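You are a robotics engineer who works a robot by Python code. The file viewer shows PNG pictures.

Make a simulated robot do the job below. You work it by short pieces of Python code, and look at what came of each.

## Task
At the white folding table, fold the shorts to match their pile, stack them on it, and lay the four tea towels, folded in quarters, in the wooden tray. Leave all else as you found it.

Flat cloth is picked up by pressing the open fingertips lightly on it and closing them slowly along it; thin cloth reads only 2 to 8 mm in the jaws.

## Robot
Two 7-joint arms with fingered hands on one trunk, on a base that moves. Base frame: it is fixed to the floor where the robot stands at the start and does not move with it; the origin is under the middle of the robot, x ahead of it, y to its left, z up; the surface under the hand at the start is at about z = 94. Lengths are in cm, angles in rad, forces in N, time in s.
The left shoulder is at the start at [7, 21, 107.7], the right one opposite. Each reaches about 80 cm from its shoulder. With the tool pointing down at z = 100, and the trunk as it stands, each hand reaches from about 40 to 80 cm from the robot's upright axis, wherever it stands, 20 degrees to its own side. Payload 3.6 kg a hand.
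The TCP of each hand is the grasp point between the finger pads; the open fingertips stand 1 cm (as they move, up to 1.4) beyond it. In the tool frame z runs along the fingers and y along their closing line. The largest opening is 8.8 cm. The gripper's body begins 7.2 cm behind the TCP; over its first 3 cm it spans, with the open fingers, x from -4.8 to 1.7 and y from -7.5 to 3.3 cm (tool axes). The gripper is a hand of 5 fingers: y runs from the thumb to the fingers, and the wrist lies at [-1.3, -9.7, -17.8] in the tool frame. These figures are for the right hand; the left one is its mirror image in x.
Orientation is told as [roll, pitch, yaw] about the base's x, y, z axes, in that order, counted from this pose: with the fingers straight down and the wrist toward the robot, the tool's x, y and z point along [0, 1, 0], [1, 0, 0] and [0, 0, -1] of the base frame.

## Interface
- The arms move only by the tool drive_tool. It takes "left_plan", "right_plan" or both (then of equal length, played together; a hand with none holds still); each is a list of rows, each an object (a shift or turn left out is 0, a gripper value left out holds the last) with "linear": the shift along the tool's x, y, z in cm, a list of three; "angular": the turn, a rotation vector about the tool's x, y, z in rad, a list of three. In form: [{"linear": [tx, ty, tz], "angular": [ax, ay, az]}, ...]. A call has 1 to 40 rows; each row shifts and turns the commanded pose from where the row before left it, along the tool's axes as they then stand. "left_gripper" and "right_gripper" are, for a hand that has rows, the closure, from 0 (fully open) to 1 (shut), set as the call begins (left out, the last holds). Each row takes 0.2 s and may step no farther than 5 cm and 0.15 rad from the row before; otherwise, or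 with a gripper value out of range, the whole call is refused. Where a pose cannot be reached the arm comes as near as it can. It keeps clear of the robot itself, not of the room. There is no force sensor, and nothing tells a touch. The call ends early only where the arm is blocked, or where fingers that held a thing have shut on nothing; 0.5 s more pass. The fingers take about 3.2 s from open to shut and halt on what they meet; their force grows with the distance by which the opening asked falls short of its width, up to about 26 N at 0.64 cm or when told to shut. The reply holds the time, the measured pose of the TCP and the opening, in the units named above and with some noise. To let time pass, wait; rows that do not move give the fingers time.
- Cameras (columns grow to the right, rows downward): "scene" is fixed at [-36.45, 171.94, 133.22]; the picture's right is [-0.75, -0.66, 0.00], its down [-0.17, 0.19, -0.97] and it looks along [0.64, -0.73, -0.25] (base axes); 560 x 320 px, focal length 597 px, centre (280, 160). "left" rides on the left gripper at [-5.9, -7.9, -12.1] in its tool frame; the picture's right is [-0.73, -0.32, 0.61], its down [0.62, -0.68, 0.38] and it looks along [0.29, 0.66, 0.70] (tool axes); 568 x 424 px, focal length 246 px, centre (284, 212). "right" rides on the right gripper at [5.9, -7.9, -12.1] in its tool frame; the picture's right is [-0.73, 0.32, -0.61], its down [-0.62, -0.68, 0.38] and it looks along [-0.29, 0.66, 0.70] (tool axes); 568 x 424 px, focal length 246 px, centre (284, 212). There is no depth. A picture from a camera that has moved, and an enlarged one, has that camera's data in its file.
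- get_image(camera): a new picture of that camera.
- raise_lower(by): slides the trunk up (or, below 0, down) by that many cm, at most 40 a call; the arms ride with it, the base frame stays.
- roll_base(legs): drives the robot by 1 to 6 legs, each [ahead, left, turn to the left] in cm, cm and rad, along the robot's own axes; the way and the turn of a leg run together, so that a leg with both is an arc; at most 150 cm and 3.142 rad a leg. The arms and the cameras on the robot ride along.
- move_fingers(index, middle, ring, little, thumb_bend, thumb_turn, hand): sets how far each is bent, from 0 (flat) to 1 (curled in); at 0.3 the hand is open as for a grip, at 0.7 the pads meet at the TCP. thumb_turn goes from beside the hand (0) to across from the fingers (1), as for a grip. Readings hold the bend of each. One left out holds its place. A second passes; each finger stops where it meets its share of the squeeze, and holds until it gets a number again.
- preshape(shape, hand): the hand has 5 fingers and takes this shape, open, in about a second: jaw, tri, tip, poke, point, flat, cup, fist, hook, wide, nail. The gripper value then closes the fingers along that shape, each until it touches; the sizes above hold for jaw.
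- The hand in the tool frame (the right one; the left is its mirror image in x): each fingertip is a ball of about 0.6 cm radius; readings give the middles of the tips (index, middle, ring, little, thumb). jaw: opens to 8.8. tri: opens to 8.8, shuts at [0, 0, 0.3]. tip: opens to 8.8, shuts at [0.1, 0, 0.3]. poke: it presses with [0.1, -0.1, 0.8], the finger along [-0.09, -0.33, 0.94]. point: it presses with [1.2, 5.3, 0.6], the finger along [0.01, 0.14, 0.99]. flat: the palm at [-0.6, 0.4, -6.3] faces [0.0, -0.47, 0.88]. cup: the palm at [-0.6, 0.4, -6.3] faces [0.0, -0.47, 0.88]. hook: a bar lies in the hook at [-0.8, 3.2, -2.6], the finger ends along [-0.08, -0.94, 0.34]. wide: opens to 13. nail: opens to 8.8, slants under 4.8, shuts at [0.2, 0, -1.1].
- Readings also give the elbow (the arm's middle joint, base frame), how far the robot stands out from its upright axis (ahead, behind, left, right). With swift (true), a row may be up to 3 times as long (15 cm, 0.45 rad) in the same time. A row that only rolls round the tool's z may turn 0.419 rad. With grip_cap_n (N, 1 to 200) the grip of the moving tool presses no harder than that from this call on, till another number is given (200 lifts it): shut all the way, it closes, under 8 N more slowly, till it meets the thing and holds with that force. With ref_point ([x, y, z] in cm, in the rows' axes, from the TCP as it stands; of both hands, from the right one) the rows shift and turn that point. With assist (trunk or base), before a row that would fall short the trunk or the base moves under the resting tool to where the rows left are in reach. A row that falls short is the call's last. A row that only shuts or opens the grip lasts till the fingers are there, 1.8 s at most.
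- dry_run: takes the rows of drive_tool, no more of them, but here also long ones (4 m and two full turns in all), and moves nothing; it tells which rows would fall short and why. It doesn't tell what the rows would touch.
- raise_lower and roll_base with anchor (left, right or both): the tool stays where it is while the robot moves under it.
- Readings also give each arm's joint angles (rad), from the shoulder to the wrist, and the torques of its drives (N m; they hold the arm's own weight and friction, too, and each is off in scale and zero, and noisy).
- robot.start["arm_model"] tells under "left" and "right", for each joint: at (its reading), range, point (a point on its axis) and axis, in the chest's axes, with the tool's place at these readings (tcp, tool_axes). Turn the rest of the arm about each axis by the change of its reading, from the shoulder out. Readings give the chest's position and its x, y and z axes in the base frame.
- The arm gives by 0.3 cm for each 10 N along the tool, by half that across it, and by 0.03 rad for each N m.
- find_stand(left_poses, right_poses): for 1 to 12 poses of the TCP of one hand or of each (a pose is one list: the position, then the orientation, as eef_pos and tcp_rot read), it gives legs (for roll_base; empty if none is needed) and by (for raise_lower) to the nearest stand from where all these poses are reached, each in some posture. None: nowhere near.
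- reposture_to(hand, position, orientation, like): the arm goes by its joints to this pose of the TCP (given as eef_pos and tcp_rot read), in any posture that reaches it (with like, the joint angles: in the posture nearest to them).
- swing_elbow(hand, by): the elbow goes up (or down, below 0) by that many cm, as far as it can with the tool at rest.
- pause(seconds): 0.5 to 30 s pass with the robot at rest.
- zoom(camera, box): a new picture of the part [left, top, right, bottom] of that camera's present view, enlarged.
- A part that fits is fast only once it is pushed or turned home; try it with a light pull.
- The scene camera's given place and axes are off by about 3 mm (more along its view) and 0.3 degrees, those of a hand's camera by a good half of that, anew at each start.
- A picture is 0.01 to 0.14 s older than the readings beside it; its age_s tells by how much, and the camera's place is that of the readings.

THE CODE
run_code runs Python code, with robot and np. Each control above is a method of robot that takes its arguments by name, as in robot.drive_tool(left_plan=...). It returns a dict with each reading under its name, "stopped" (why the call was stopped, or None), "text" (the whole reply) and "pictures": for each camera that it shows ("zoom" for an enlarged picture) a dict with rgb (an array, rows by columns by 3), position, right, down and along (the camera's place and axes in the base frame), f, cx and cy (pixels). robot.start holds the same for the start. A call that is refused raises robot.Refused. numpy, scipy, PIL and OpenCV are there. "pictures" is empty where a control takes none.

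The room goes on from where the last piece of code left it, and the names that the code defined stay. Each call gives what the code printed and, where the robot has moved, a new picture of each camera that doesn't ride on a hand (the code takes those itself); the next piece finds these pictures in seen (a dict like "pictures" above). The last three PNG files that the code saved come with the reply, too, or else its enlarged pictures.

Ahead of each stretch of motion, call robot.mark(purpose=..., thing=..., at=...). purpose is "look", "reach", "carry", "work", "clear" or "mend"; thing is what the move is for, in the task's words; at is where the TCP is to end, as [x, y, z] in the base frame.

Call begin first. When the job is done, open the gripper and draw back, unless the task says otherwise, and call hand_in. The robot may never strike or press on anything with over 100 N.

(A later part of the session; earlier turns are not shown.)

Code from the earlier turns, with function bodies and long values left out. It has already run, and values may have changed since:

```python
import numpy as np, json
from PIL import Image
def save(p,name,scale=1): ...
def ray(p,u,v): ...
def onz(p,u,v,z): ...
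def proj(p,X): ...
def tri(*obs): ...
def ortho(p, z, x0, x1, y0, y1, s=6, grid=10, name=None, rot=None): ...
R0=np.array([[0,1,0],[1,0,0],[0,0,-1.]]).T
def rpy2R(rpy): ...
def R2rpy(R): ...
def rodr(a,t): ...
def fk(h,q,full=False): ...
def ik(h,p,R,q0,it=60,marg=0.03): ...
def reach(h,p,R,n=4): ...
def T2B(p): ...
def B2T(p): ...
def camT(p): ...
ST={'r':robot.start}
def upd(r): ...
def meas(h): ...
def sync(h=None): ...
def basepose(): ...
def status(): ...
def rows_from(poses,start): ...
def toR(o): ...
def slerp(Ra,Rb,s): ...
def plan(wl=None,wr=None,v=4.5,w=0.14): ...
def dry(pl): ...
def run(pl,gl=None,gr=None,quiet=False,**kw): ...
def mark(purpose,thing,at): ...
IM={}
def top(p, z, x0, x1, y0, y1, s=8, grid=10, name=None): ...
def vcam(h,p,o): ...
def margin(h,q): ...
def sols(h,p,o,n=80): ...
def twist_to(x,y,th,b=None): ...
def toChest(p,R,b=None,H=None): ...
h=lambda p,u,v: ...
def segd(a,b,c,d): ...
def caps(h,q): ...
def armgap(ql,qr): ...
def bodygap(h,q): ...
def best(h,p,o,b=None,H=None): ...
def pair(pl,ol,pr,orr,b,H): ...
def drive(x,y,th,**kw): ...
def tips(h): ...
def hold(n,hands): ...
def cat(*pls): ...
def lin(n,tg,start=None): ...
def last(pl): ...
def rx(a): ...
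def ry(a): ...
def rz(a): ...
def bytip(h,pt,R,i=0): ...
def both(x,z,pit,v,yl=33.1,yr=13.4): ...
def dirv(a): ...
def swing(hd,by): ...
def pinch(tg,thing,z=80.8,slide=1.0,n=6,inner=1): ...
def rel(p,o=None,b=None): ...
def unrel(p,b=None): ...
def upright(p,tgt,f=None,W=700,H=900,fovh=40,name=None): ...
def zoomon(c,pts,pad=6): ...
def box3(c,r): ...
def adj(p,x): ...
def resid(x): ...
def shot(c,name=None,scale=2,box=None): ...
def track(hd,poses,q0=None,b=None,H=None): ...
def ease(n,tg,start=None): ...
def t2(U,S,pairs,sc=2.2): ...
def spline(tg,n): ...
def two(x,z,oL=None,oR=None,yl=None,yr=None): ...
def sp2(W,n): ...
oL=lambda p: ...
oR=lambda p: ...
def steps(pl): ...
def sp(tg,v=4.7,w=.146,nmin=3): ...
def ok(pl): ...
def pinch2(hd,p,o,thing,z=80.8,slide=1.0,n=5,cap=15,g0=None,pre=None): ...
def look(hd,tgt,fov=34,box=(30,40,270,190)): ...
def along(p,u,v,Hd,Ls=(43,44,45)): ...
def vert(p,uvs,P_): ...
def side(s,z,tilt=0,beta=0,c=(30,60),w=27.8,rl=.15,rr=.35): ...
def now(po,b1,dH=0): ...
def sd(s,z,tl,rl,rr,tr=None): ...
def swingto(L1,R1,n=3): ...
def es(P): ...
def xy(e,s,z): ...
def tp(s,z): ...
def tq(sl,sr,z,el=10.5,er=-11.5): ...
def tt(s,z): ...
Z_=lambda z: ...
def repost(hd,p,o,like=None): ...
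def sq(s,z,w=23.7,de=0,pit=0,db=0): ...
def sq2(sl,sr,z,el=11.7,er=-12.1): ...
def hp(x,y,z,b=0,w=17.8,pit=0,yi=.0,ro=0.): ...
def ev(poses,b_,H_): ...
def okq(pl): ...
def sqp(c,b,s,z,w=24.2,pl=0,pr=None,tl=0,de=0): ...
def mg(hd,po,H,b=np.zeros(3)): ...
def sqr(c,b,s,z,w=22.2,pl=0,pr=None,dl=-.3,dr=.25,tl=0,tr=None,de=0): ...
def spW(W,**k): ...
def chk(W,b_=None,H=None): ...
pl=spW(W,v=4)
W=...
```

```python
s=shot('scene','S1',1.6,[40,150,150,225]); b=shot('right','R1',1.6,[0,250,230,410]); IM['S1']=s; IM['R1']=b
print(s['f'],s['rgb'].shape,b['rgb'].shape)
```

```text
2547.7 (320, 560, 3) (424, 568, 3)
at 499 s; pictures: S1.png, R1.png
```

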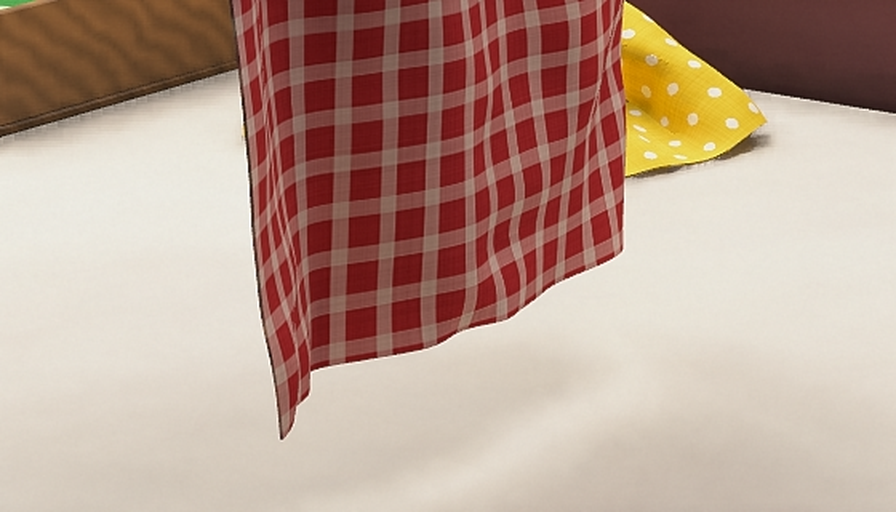

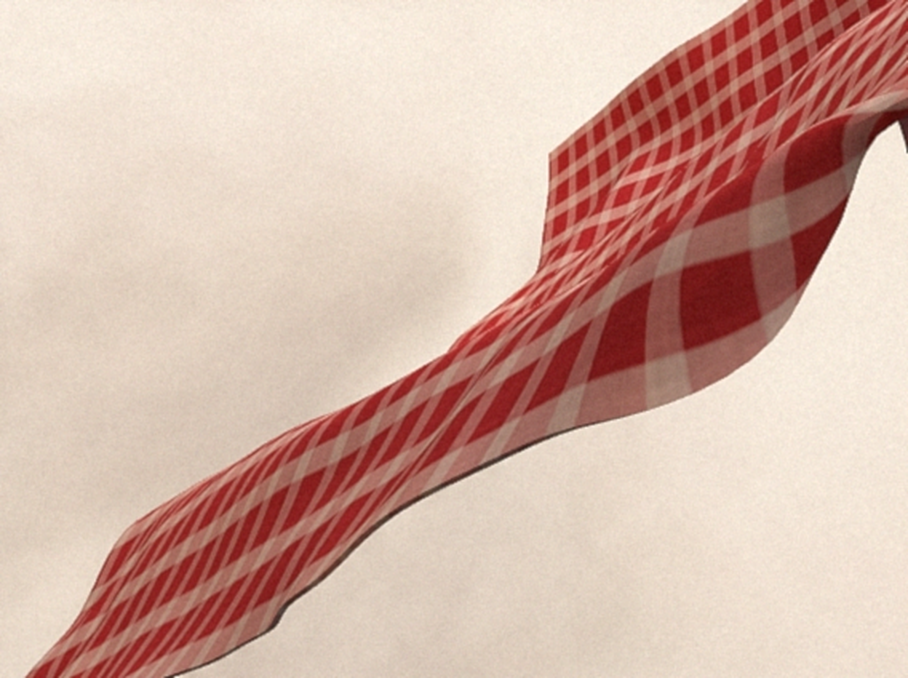

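```python
print(tri((s,622/1.6,252/1.6),(b,550/1.6,152/1.6)))
for nm,uv in dict(near=(283,438),k1=(305,400),k2=(312,369),k3=(430,347),k4=(510,317),far=(622,252)).items():
    print(nm,[onz(s,uv[0]/1.6,uv[1]/1.6,z).round(1).tolist() for z in (83.5,84.5,85.5)])
```

```text
(array([33.91, 79.53, 83.14]), [0.13, 0.13])
near [[10.7, 73.8, 83.5], [8.8, 71.6, 84.5], [6.9, 69.4, 85.5]]
k1 [[13.9, 76.2, 83.5], [11.9, 73.9, 84.5], [10.0, 71.7, 85.5]]
k2 [[16.5, 78.6, 83.5], [14.5, 76.3, 84.5], [12.4, 74.0, 85.5]]
k3 [[20.4, 76.6, 83.5], [18.3, 74.4, 84.5], [16.2, 72.1, 85.5]]
k4 [[24.5, 76.6, 83.5], [22.3, 74.3, 84.5], [20.1, 72.1, 85.5]]
far [[32.8, 78.7, 83.5], [30.5, 76.4, 84.5], [28.1, 74.0, 85.5]]
at 499 s; pictures: none, as the robot has not moved
```

```python
cR=(25.0,65.5); bR=.13
W=[sqr(cR,bR,2,129.3,22.4,-.35),sqr(cR,bR,0.5,127.6,22.4,-.35),sqr(cR,bR,4,124.8,22.4,-.32,-.28,tr=.04),sqr(cR,bR,10,120.3,22.4,-.26,-.18,tr=.1),sqr(cR,bR,17.5,114,22.4,-.2,-.1,tr=.18)]
pl=spW(W,v=2.6)
print(len(pl['left']))
if okq(pl):
    mark('work','red tea towel',W[-1][0][0]); run(pl)
    b=shot('right','R1',1.6); s=shot('scene','S1',1.6,[10,120,190,250]); top(s,80.15,2,46,58,102,s=18,grid=5,name='T1')
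```

```text
19
t 505.1 stopped None base [-32.6   77.78  -0.2 ] H 121.05 out [67.0, 27.0, 47.0, 32.0]
  left [ 33.81  84.56 113.95] [ 0.06 -0.19 -0.17] w 0.0 err [-0.03  0.26 -0.05] q [ 2.05  0.73 -1.97  1.66  1.15 -1.05  1.1 ] elb [  3.81 110.8  131.4 ]
  right [ 11.79  81.7  114.11] [ 0.15 -0.14  0.36] w 0.0 err [0.16 0.3  0.11] q [ 2.    0.27 -1.67  1.99  1.2  -1.03  1.42] elb [ -4.02  45.27 133.3 ]
at 506 s; pictures: scene, R1.png, S1.png, T1.png
```

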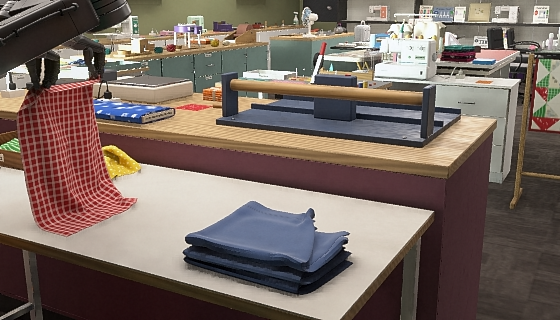

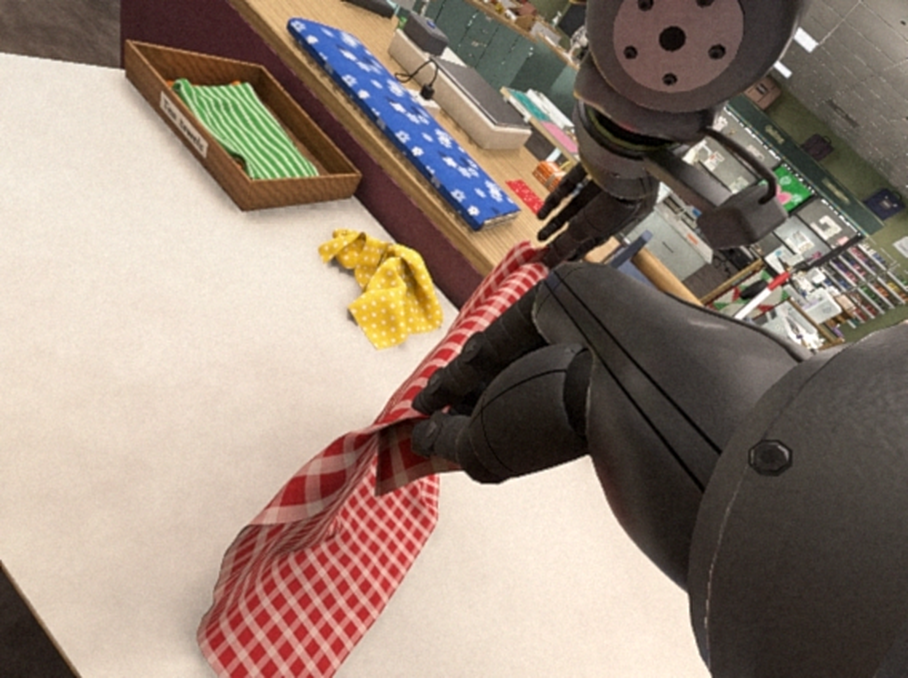

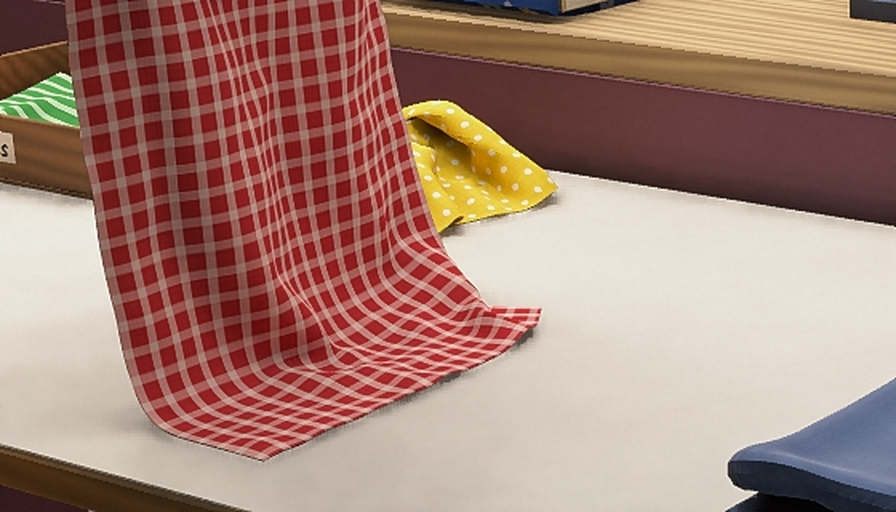

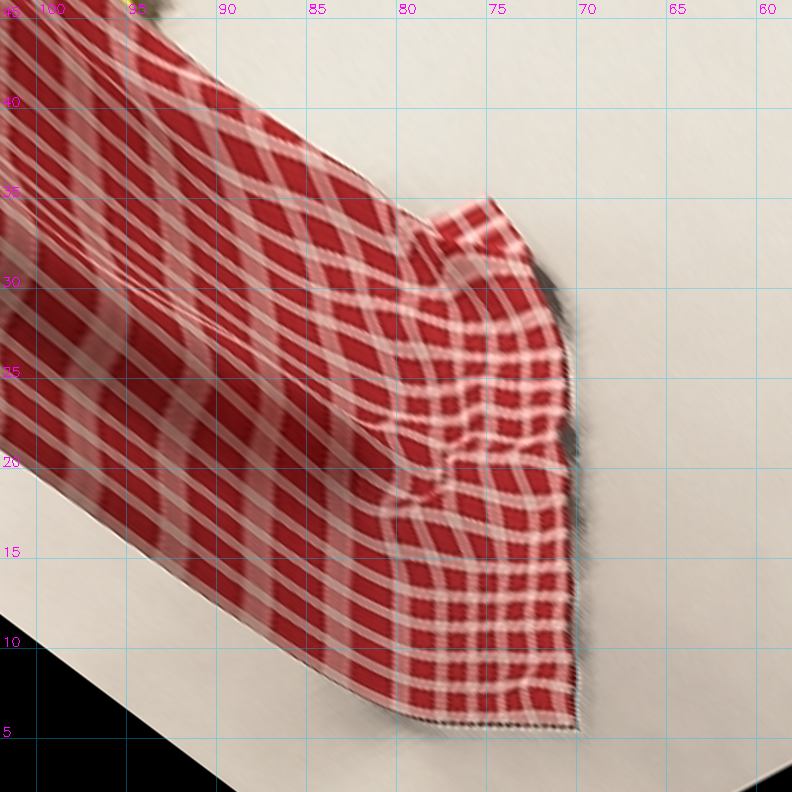

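```python
W=[sqr((22.0,90),.09,0,108.8,22.4,-.15,-.05,tr=.25),sqr((21.2,97),.06,0,104,22.4,-.1,0,tr=.32,dr=.3)]
chk(W)
pl=spW(W,v=2.4)
if okq(pl):
    mark('work','red tea towel',W[-1][0][0]); run(pl)
    b=shot('right','R1',1.6); s=shot('scene','S1',1.6,[0,120,180,250]); top(s,80.15,2,46,58,102,s=18,grid=5,name='T1')
```

```text
[0.46, 0.41, 0.57, 0.24] [6.8, 7.4]
t 509.0 stopped None base [-32.6   77.78  -0.2 ] H 121.39 out [63.0, 27.0, 55.0, 27.0]
  left [ 32.42  97.96 103.92] [ 0.03 -0.1  -0.24] w 0.0 err [ 0.04  0.29 -0.08] q [ 1.94  1.09 -2.07  1.74  1.16 -0.8   0.81] elb [ -1.04 119.62 126.  ]
  right [ 10.27  96.57 104.04] [ 0.3  -0.09  0.34] w 0.0 err [0.25 0.24 0.04] q [ 1.58 -0.15 -1.63  1.69  0.87 -1.1   1.58] elb [  0.64  57.36 121.6 ]
at 509 s; pictures: scene, R1.png, S1.png, T1.png
```

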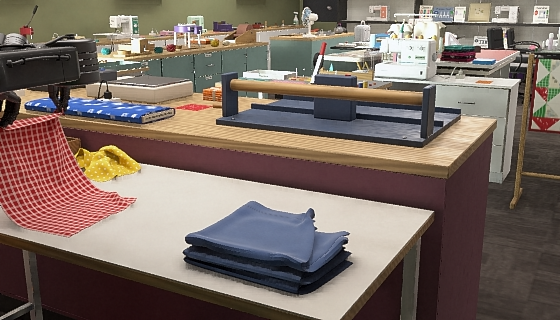

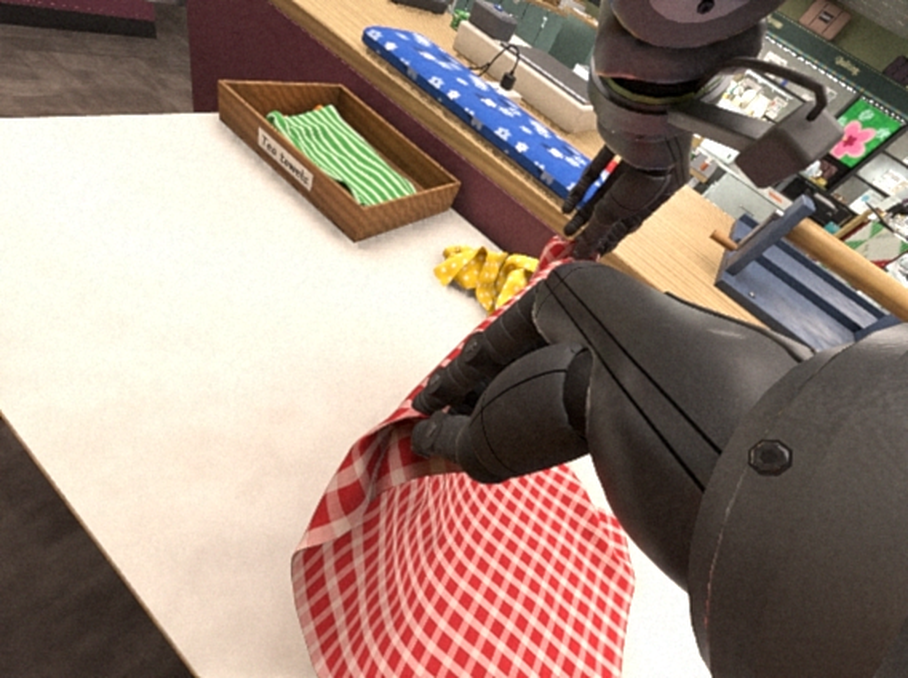

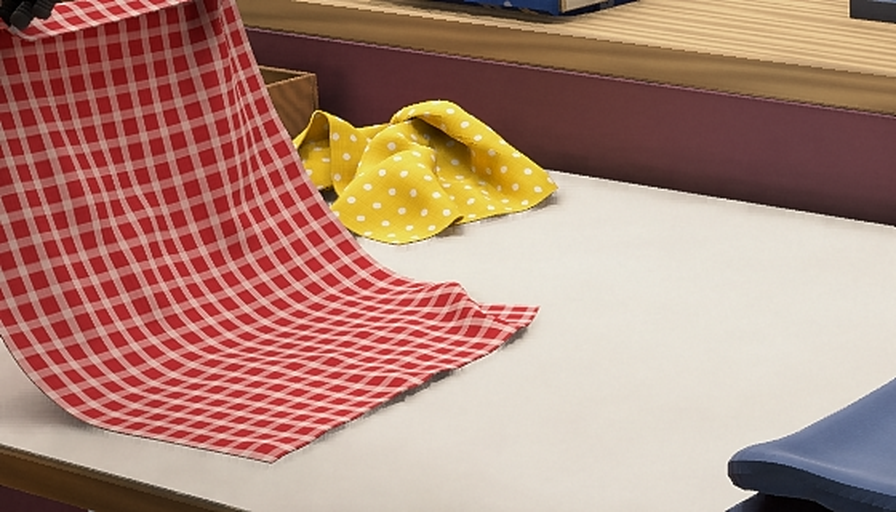

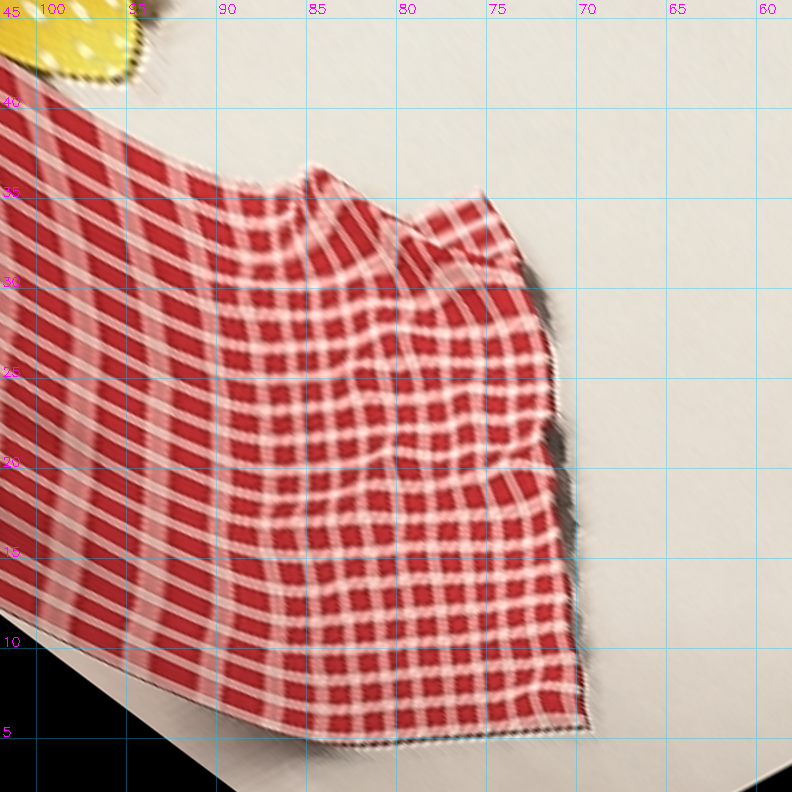

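```python
s=shot('scene','S1',1.6,[85,180,150,222]); a=shot('left','L1',1.6); b=shot('right','R1',1.6,[330,270,430,400])
```

```text
at 509 s; pictures: S1.png, L1.png, R1.png
```

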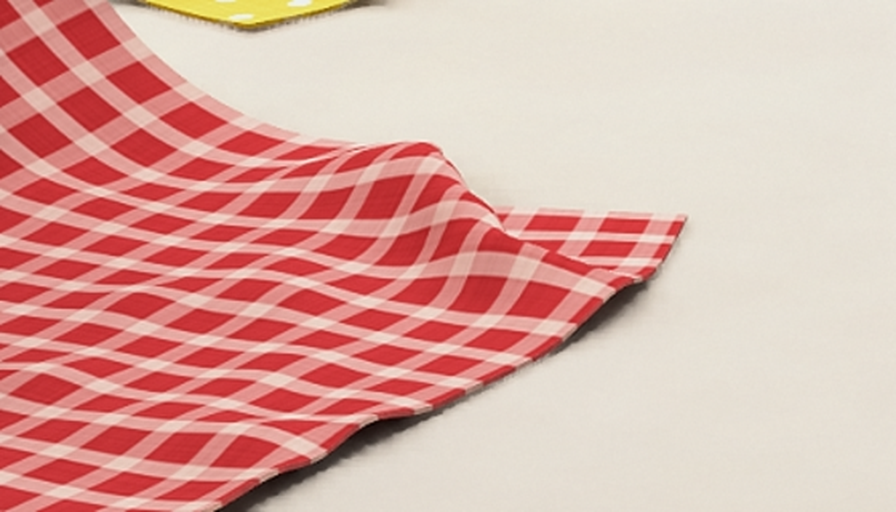

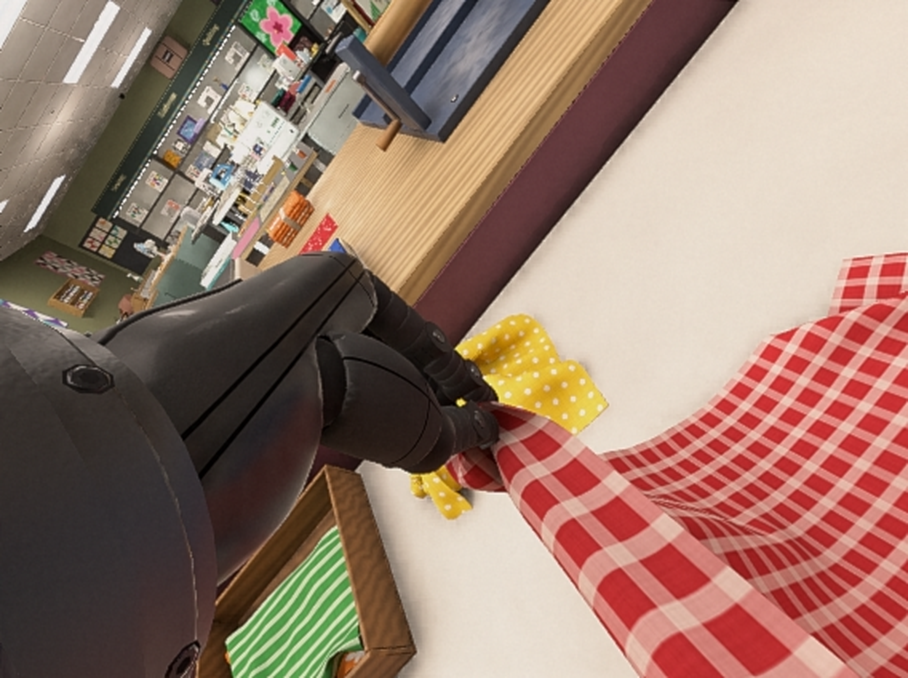

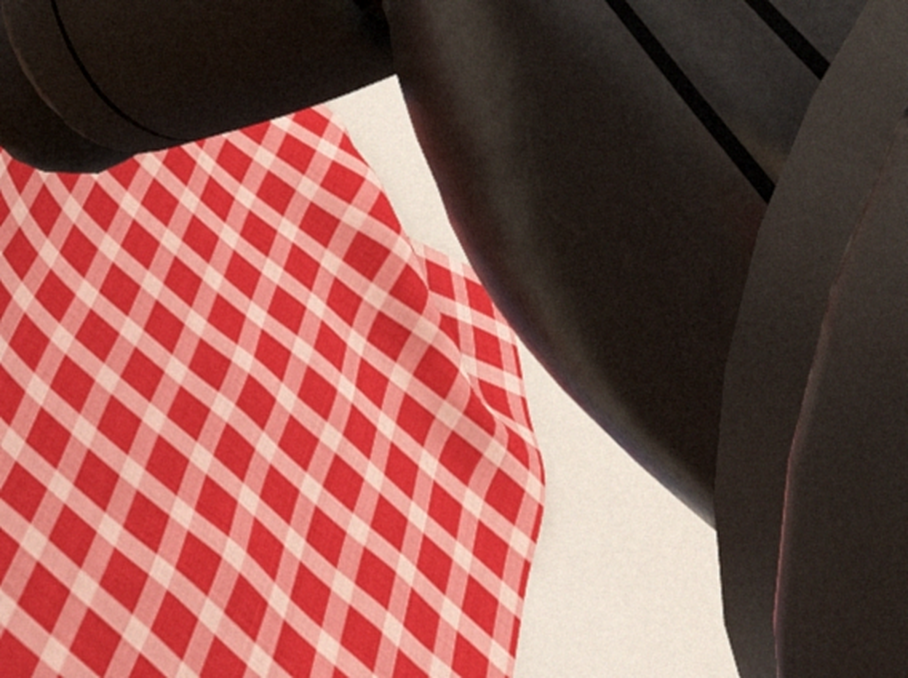

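```python
W=[sqr((21.6,101),.15,0,103.5,22.4,-.1,0,tr=.4,dr=.3)]
chk(W)
pl=ease(5,dict(left=W[0][0],right=W[0][1]))
if okq(pl):
    mark('work','red tea towel',W[-1][0][0]); run(pl)
    a=shot('left','L1',1.6); s=shot('scene','S1',1.6,[0,140,150,245]); top(s,80.15,2,46,58,102,s=18,grid=5,name='T1')
```

```text
[0.56, 0.21] [7.8]
t 510.9 stopped None base [-32.6   77.78  -0.2 ] H 121.38 out [62.0, 27.0, 56.0, 27.0]
  left [ 32.74 102.98 103.38] [ 0.02 -0.09 -0.15] w 0.0 err [ 0.06  0.3  -0.12] q [ 1.93  1.17 -2.06  1.7   1.17 -0.81  0.78] elb [ -2.83 121.24 125.1 ]
  right [ 10.79  99.53 103.51] [ 0.38 -0.11  0.43] w 0.0 err [0.27 0.2  0.01] q [ 1.52 -0.18 -1.62  1.59  0.86 -0.96  1.49] elb [  0.48  58.52 119.8 ]
at 511 s; pictures: scene, L1.png, S1.png, T1.png
```

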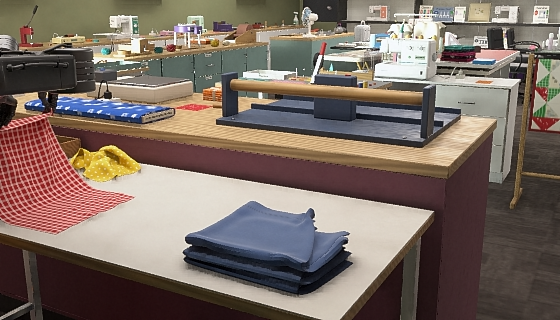

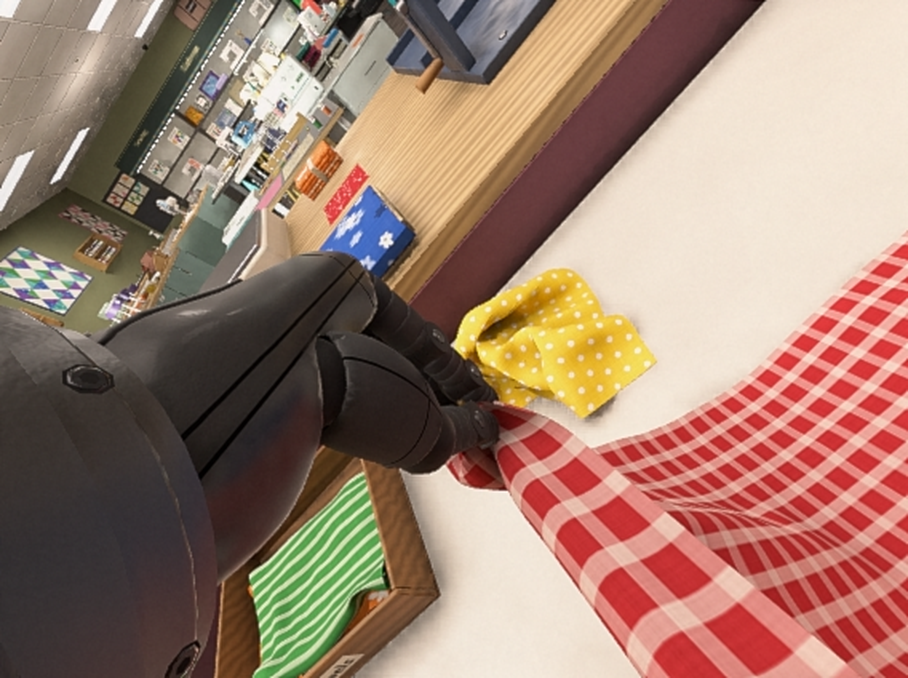

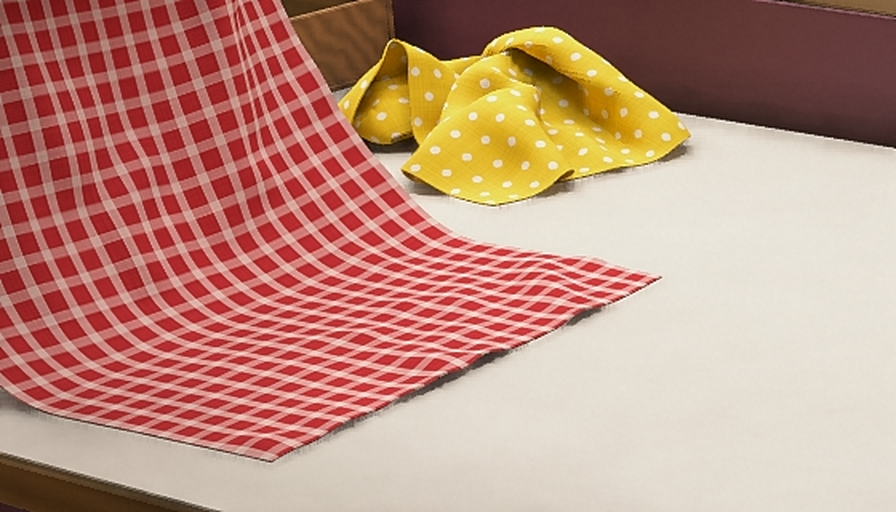

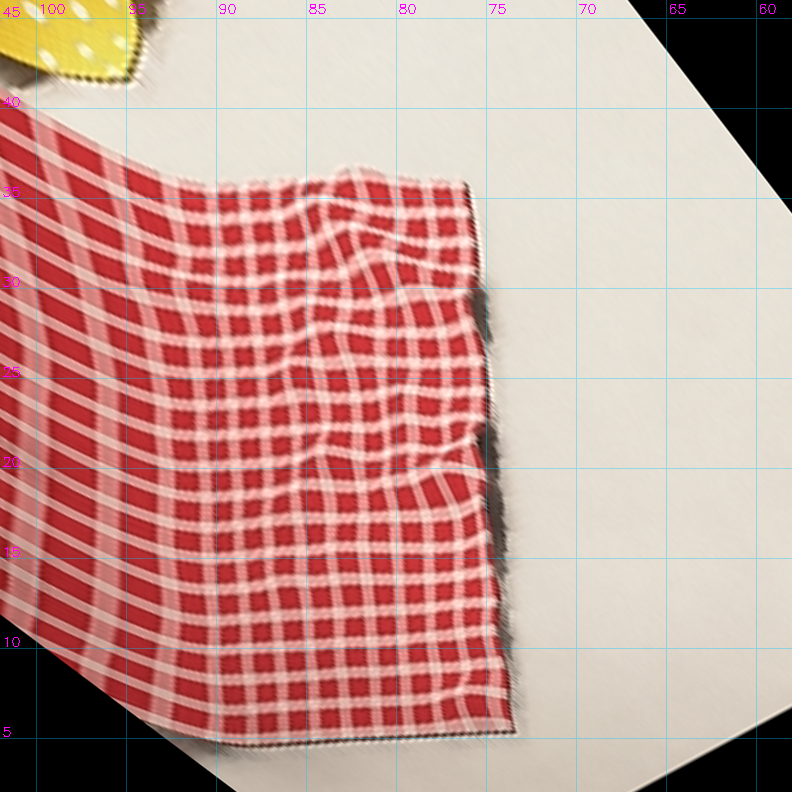

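```python
cS=np.array([20.55,74.75]); bet=.088
W=[sqr(cS,bet+.02,18,99,22.4,-.1,0,tr=.25,dr=.28),sqr(cS,bet,9.5,92,22.4,-.05,0,tr=.1),sqr(cS,bet,2.2,84,22.4,0,0)]
chk(W)
pl=spW(W,v=2.6)
if okq(pl):
    mark('work','red tea towel',W[-1][0][0]); run(pl)
    a=shot('left','L1',1.6); b=shot('right','R1',1.6); s=shot('scene','S1',1.6,[0,140,150,245])
```

```text
[0.55, 0.35, 0.57, 0.31, 0.59, 0.35] [7.4, 7.8, 8.5]
t 515.2 stopped None base [-32.6   77.78  -0.2 ] H 121.22 out [67.0, 27.0, 40.0, 33.0]
  left [31.47 78.12 83.9 ] [-0.    0.   -0.21] w 0.0 err [-0.05  0.2  -0.1 ] q [ 1.45  0.46 -2.03  1.35  0.82 -0.76  1.39] elb [  8.1  102.71 116.5 ]
  right [ 9.41 76.11 84.11] [-0.    0.    0.34] w 0.0 err [0.21 0.15 0.11] q [ 1.29  0.29 -1.93  1.91  0.47 -1.11  1.46] elb [ -3.17  44.48 111.9 ]
at 515 s; pictures: scene, L1.png, R1.png, S1.png
```

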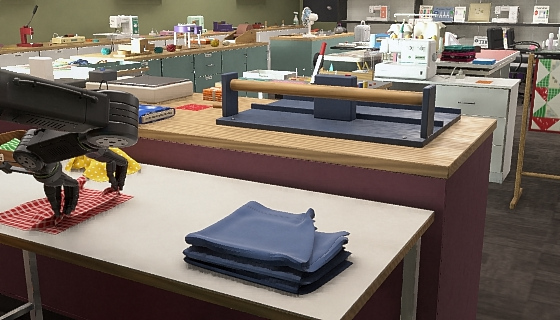

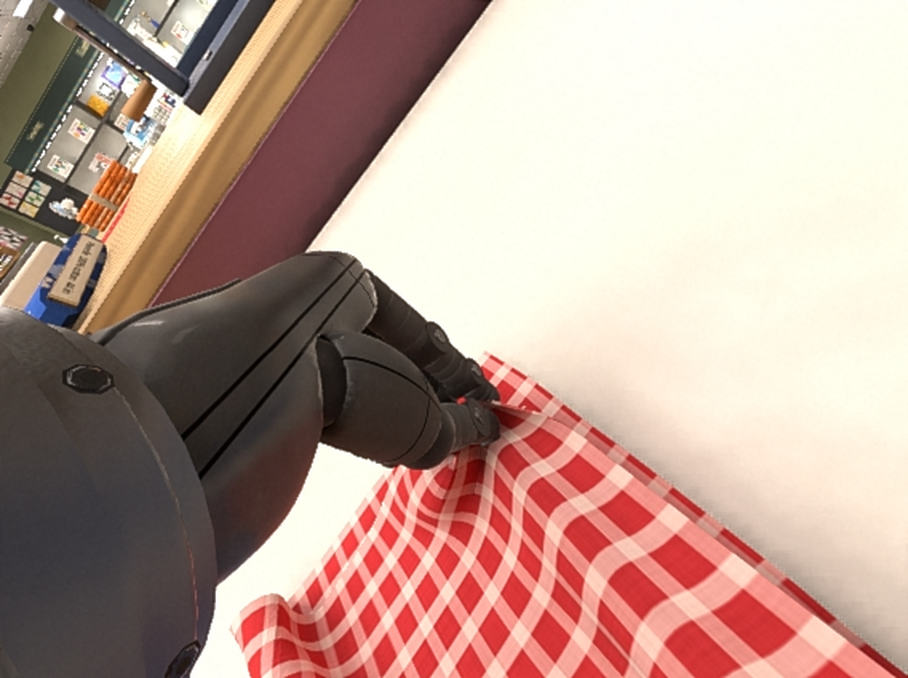

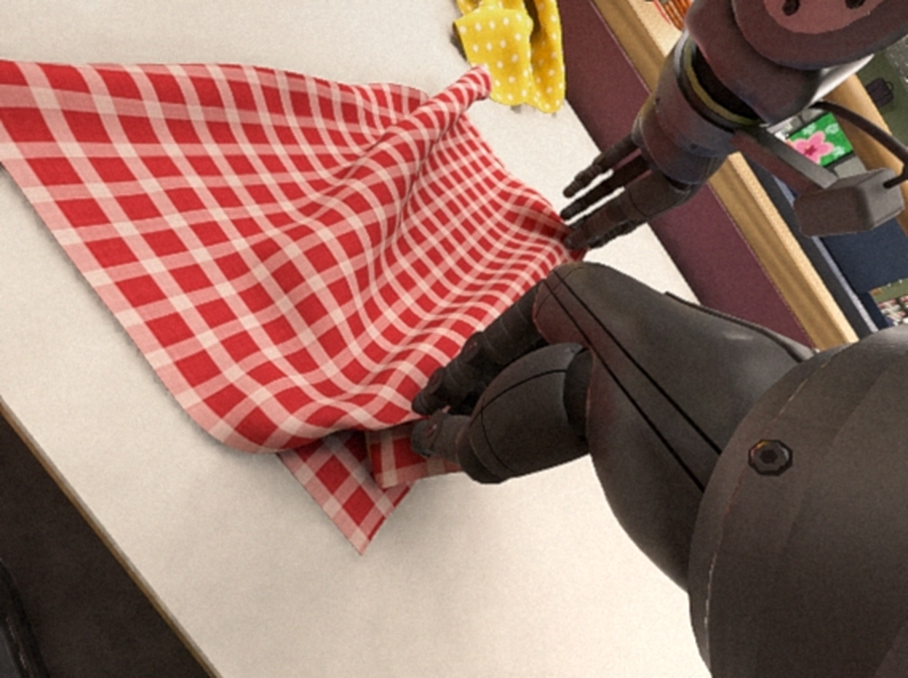

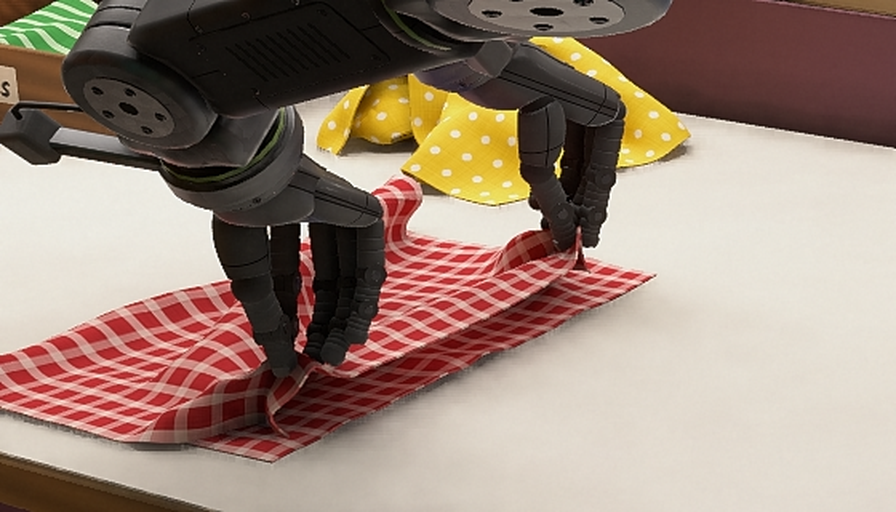

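```python
i1=top(a,80.3,0,44,68,108,s=18,grid=5); i2=top(b,80.3,0,44,68,108,s=18,grid=5)
Image.fromarray(np.hstack([i1,i2])).save('T1.png')
print(tri((b,482/1.6,70/1.6),(s,402/1.6,180/1.6),(a,262/1.6,600/1.6)))
b2=shot('right','R1',1.6,[100,20,350,200]); s2=shot('scene','S1',1.6,[0,160,100,225])
```

```text
(array([33.72, 93.67, 83.52]), [0.24, 0.62, 0.81])
at 515 s; pictures: T1.png, R1.png, S1.png
```

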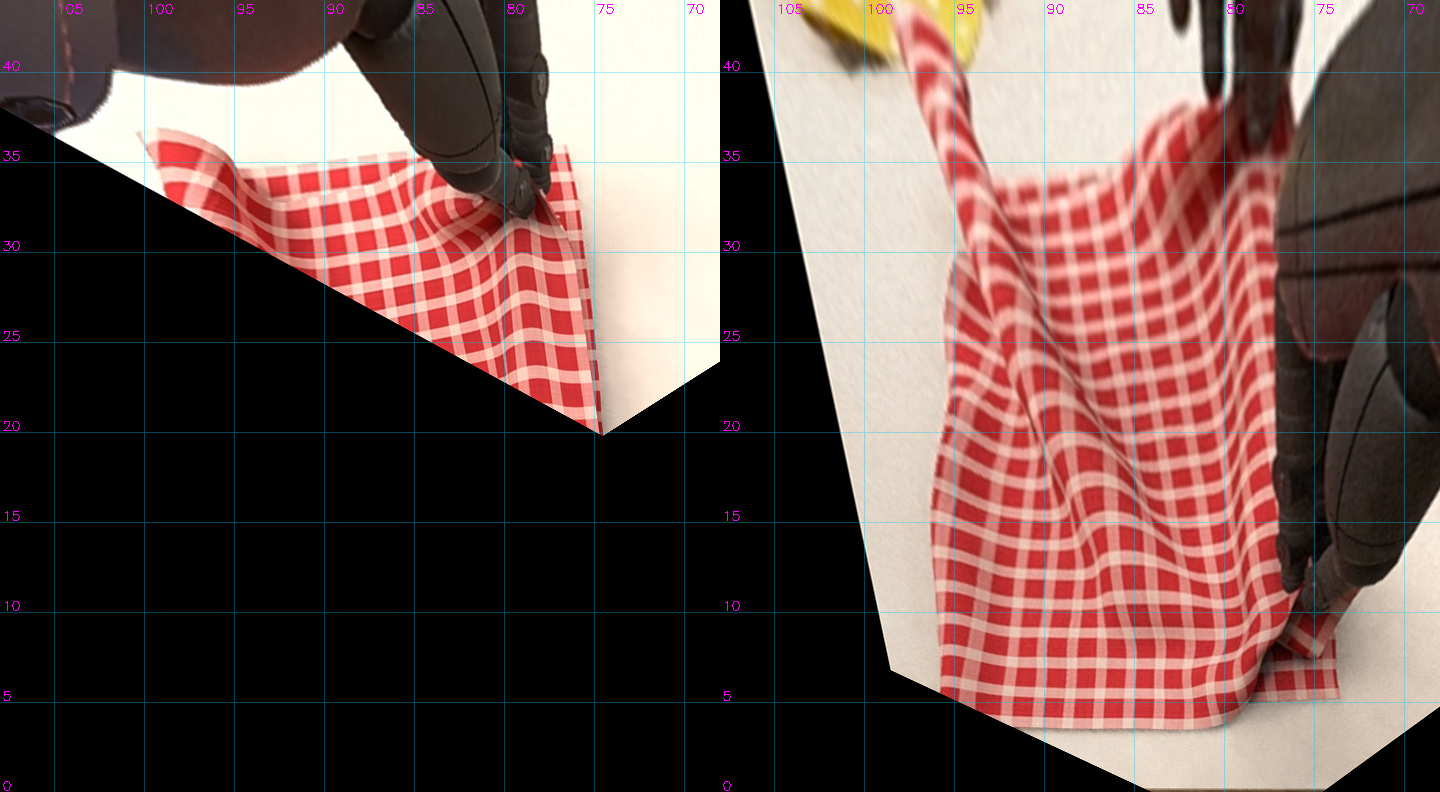

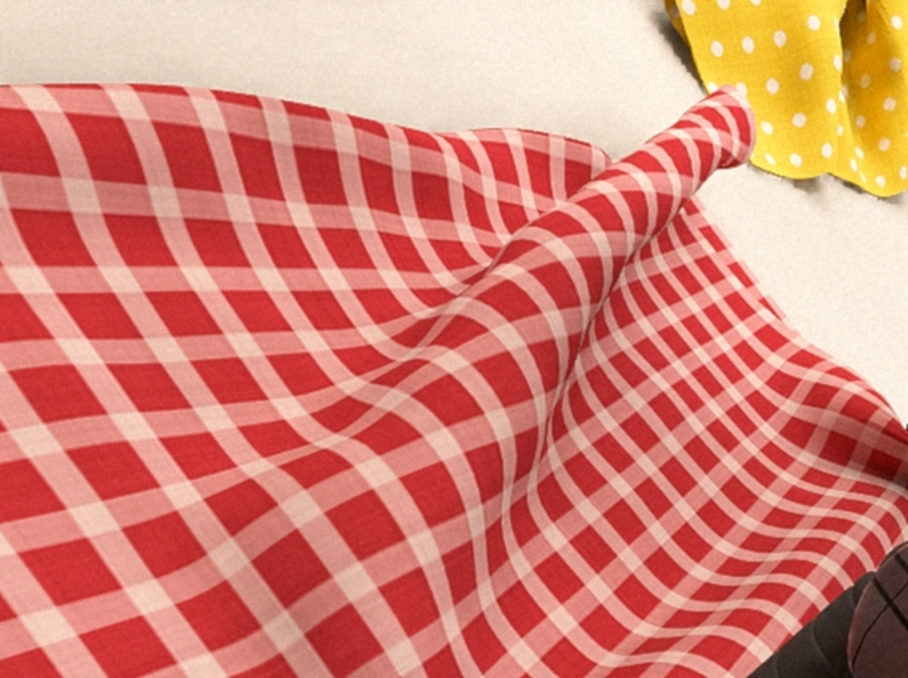

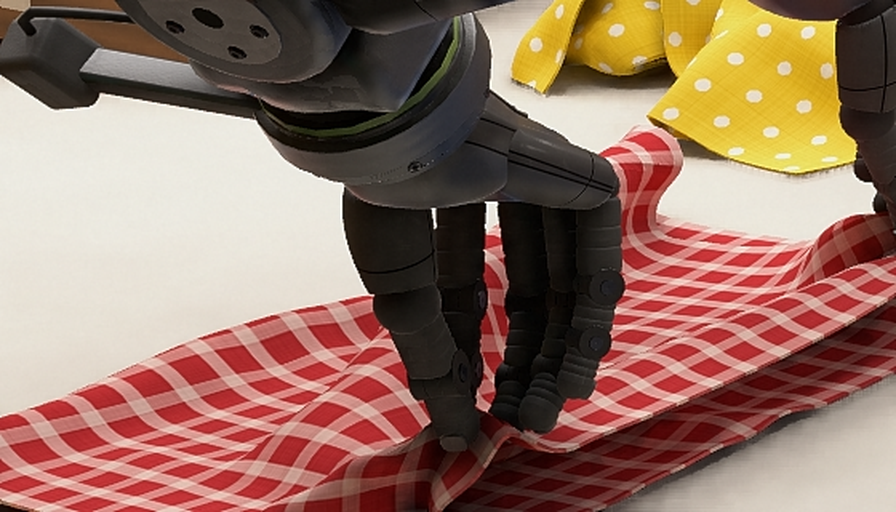

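```python
W=[sqr(cS,bet,9,92,22.4,-.05,0,tr=.1),sqr(cS,bet+.02,17,98.3,22.4,-.1,0,tr=.25,dr=.28),sqr(cS,bet+.04,24,100,22.4,-.1,0,tr=.36,dr=.3),sqr(cS,bet+.06,26.5,97,22.4,-.1,0,tr=.4,dr=.3)]
chk(W)
pl=spW(W,v=3)
if okq(pl):
    mark('mend','red tea towel',W[-1][0][0]); run(pl)
    a=shot('left','L1',1.6); b=shot('right','R1',1.6); s=shot('scene','S1',1.6,[0,120,170,245])
```

```text
[0.57, 0.31, 0.55, 0.37, 0.54, 0.26, 0.52, 0.23] [7.8, 7.4, 7.9, 8.1]
t 519.4 stopped None base [-32.6   77.78  -0.2 ] H 121.15 out [58.0, 27.0, 57.0, 27.0]
  left [ 27.76 102.89  96.88] [ 0.02 -0.09 -0.15] w 0.0 err [ 0.04  0.28 -0.12] q [ 1.83  1.28 -2.11  1.89  0.89 -0.76  1.  ] elb [ -5.08 123.16 122.6 ]
  right [ 5.79 99.56 97.02] [ 0.38 -0.11  0.43] w 0.0 err [0.22 0.25 0.02] q [ 1.25 -0.17 -1.63  1.72  0.57 -1.1   1.53] elb [ -0.99  58.33 111.5 ]
at 520 s; pictures: scene, L1.png, R1.png, S1.png
```

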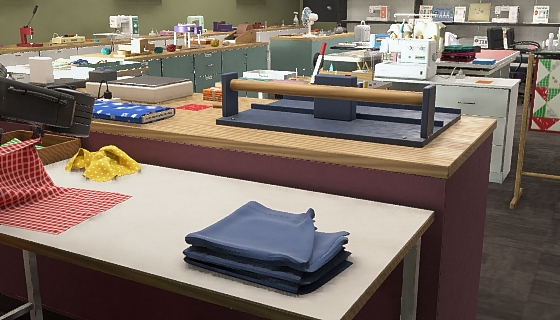

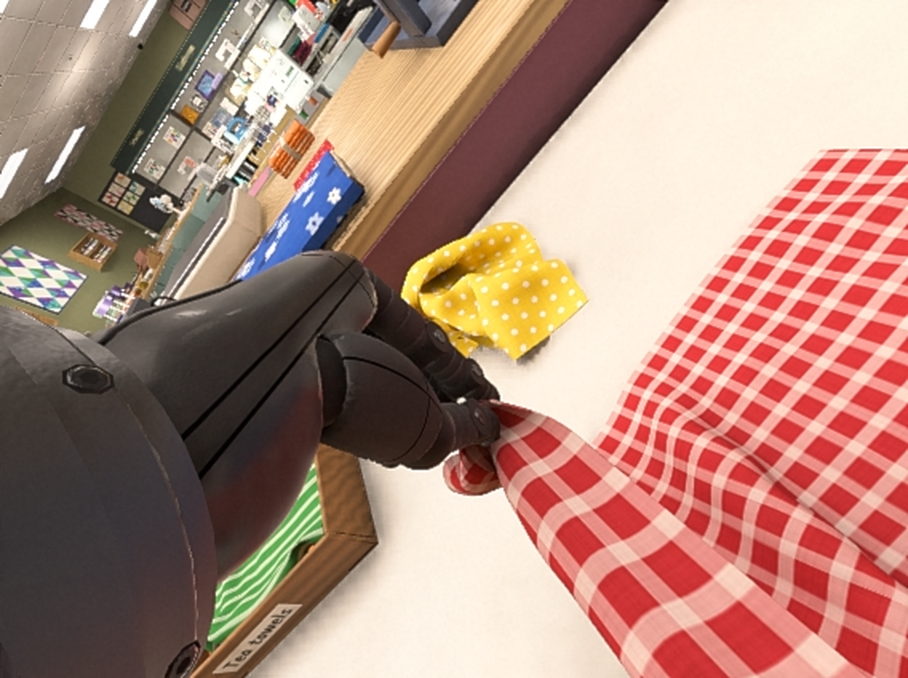

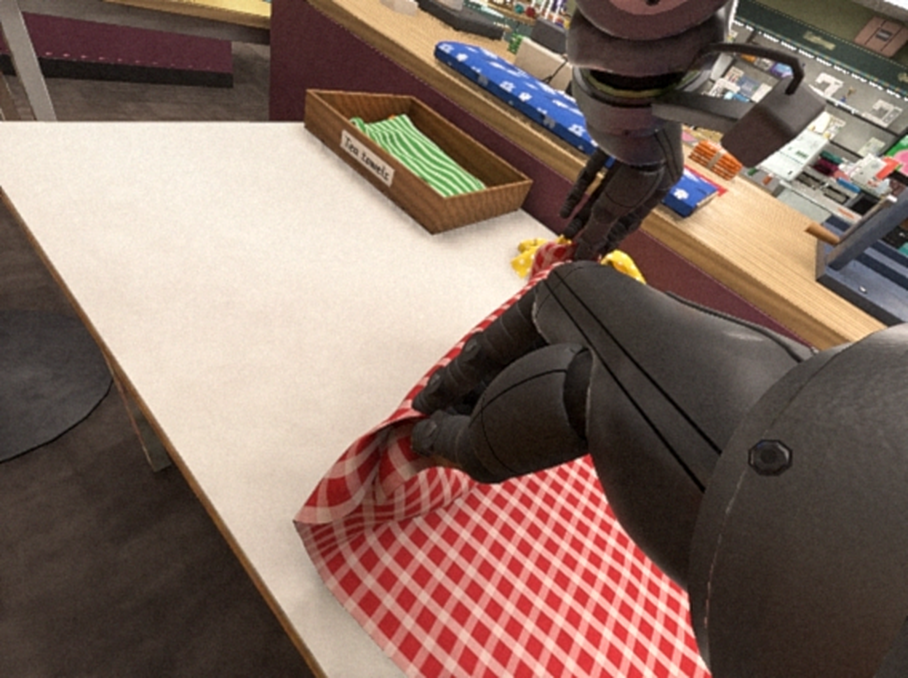

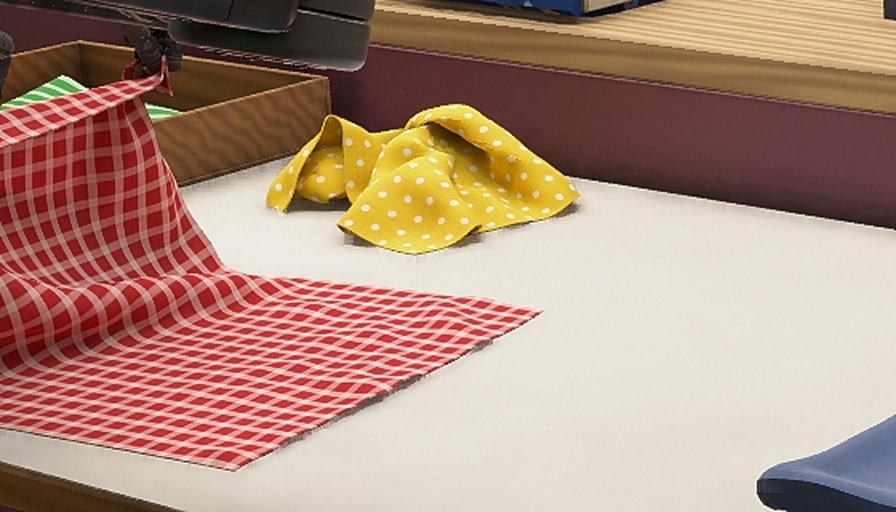

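```python
i1=top(a,80.2,0,44,68,108,s=13,grid=5); i2=top(b,80.2,0,44,68,108,s=13,grid=5); i3=top(s,80.2,0,44,68,108,s=13,grid=5)
Image.fromarray(np.hstack([i1,i2,i3])).save('T1.png')
```

```text
at 520 s; pictures: T1.png
```

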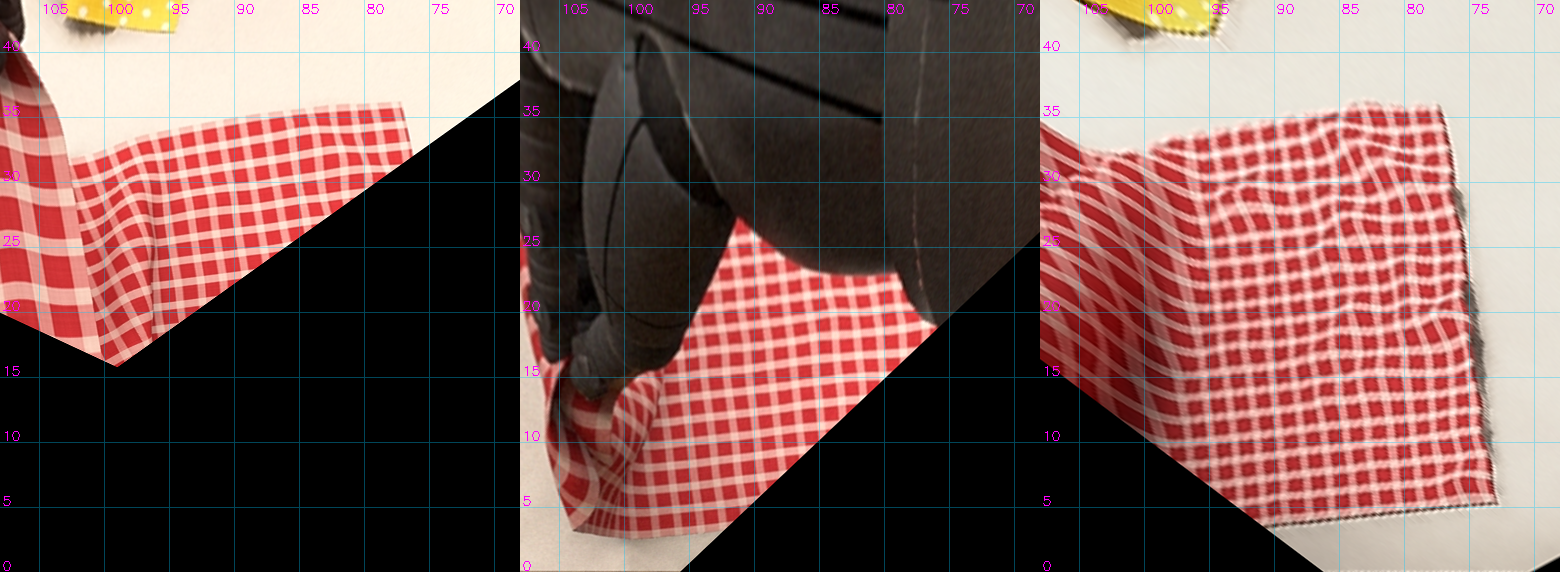

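```python
cS=np.array([20.7,75.05]); bet=.135
W=[sqr(cS,bet,28,101,22.6,-.1,0,tr=.4,dr=.3,de=.3),sqr(cS,bet,29.5,98.5,22.6,-.1,0,tr=.42,dr=.3,de=.3)]
chk(W)
pl=spW(W,v=1.5)
if okq(pl):
    mark('mend','red tea towel',W[-1][0][0]); run(pl)
    a=shot('left','L1',1.6); b=shot('right','R1',1.6); s=shot('scene','S1',1.6,[0,120,170,245])
```

```text
[0.55, 0.15, 0.57, 0.12] [8.1, 8.0]
t 522.1 stopped None base [-32.6   77.78  -0.2 ] H 121.17 out [57.0, 27.0, 57.0, 27.0]
  left [ 28.24 106.09  98.34] [ 0.02 -0.09 -0.17] w 0.0 err [ 0.02  0.24 -0.16] q [ 1.91  1.34 -2.14  1.84  1.02 -0.73  0.81] elb [ -6.71 124.12 122.8 ]
  right [  6.17 102.99  98.47] [ 0.39 -0.12  0.41] w 0.0 err [ 0.34  0.19 -0.03] q [ 1.26 -0.28 -1.6   1.61  0.58 -1.1   1.53] elb [ -1.22  61.55 112.3 ]
at 522 s; pictures: scene, L1.png, R1.png, S1.png
```

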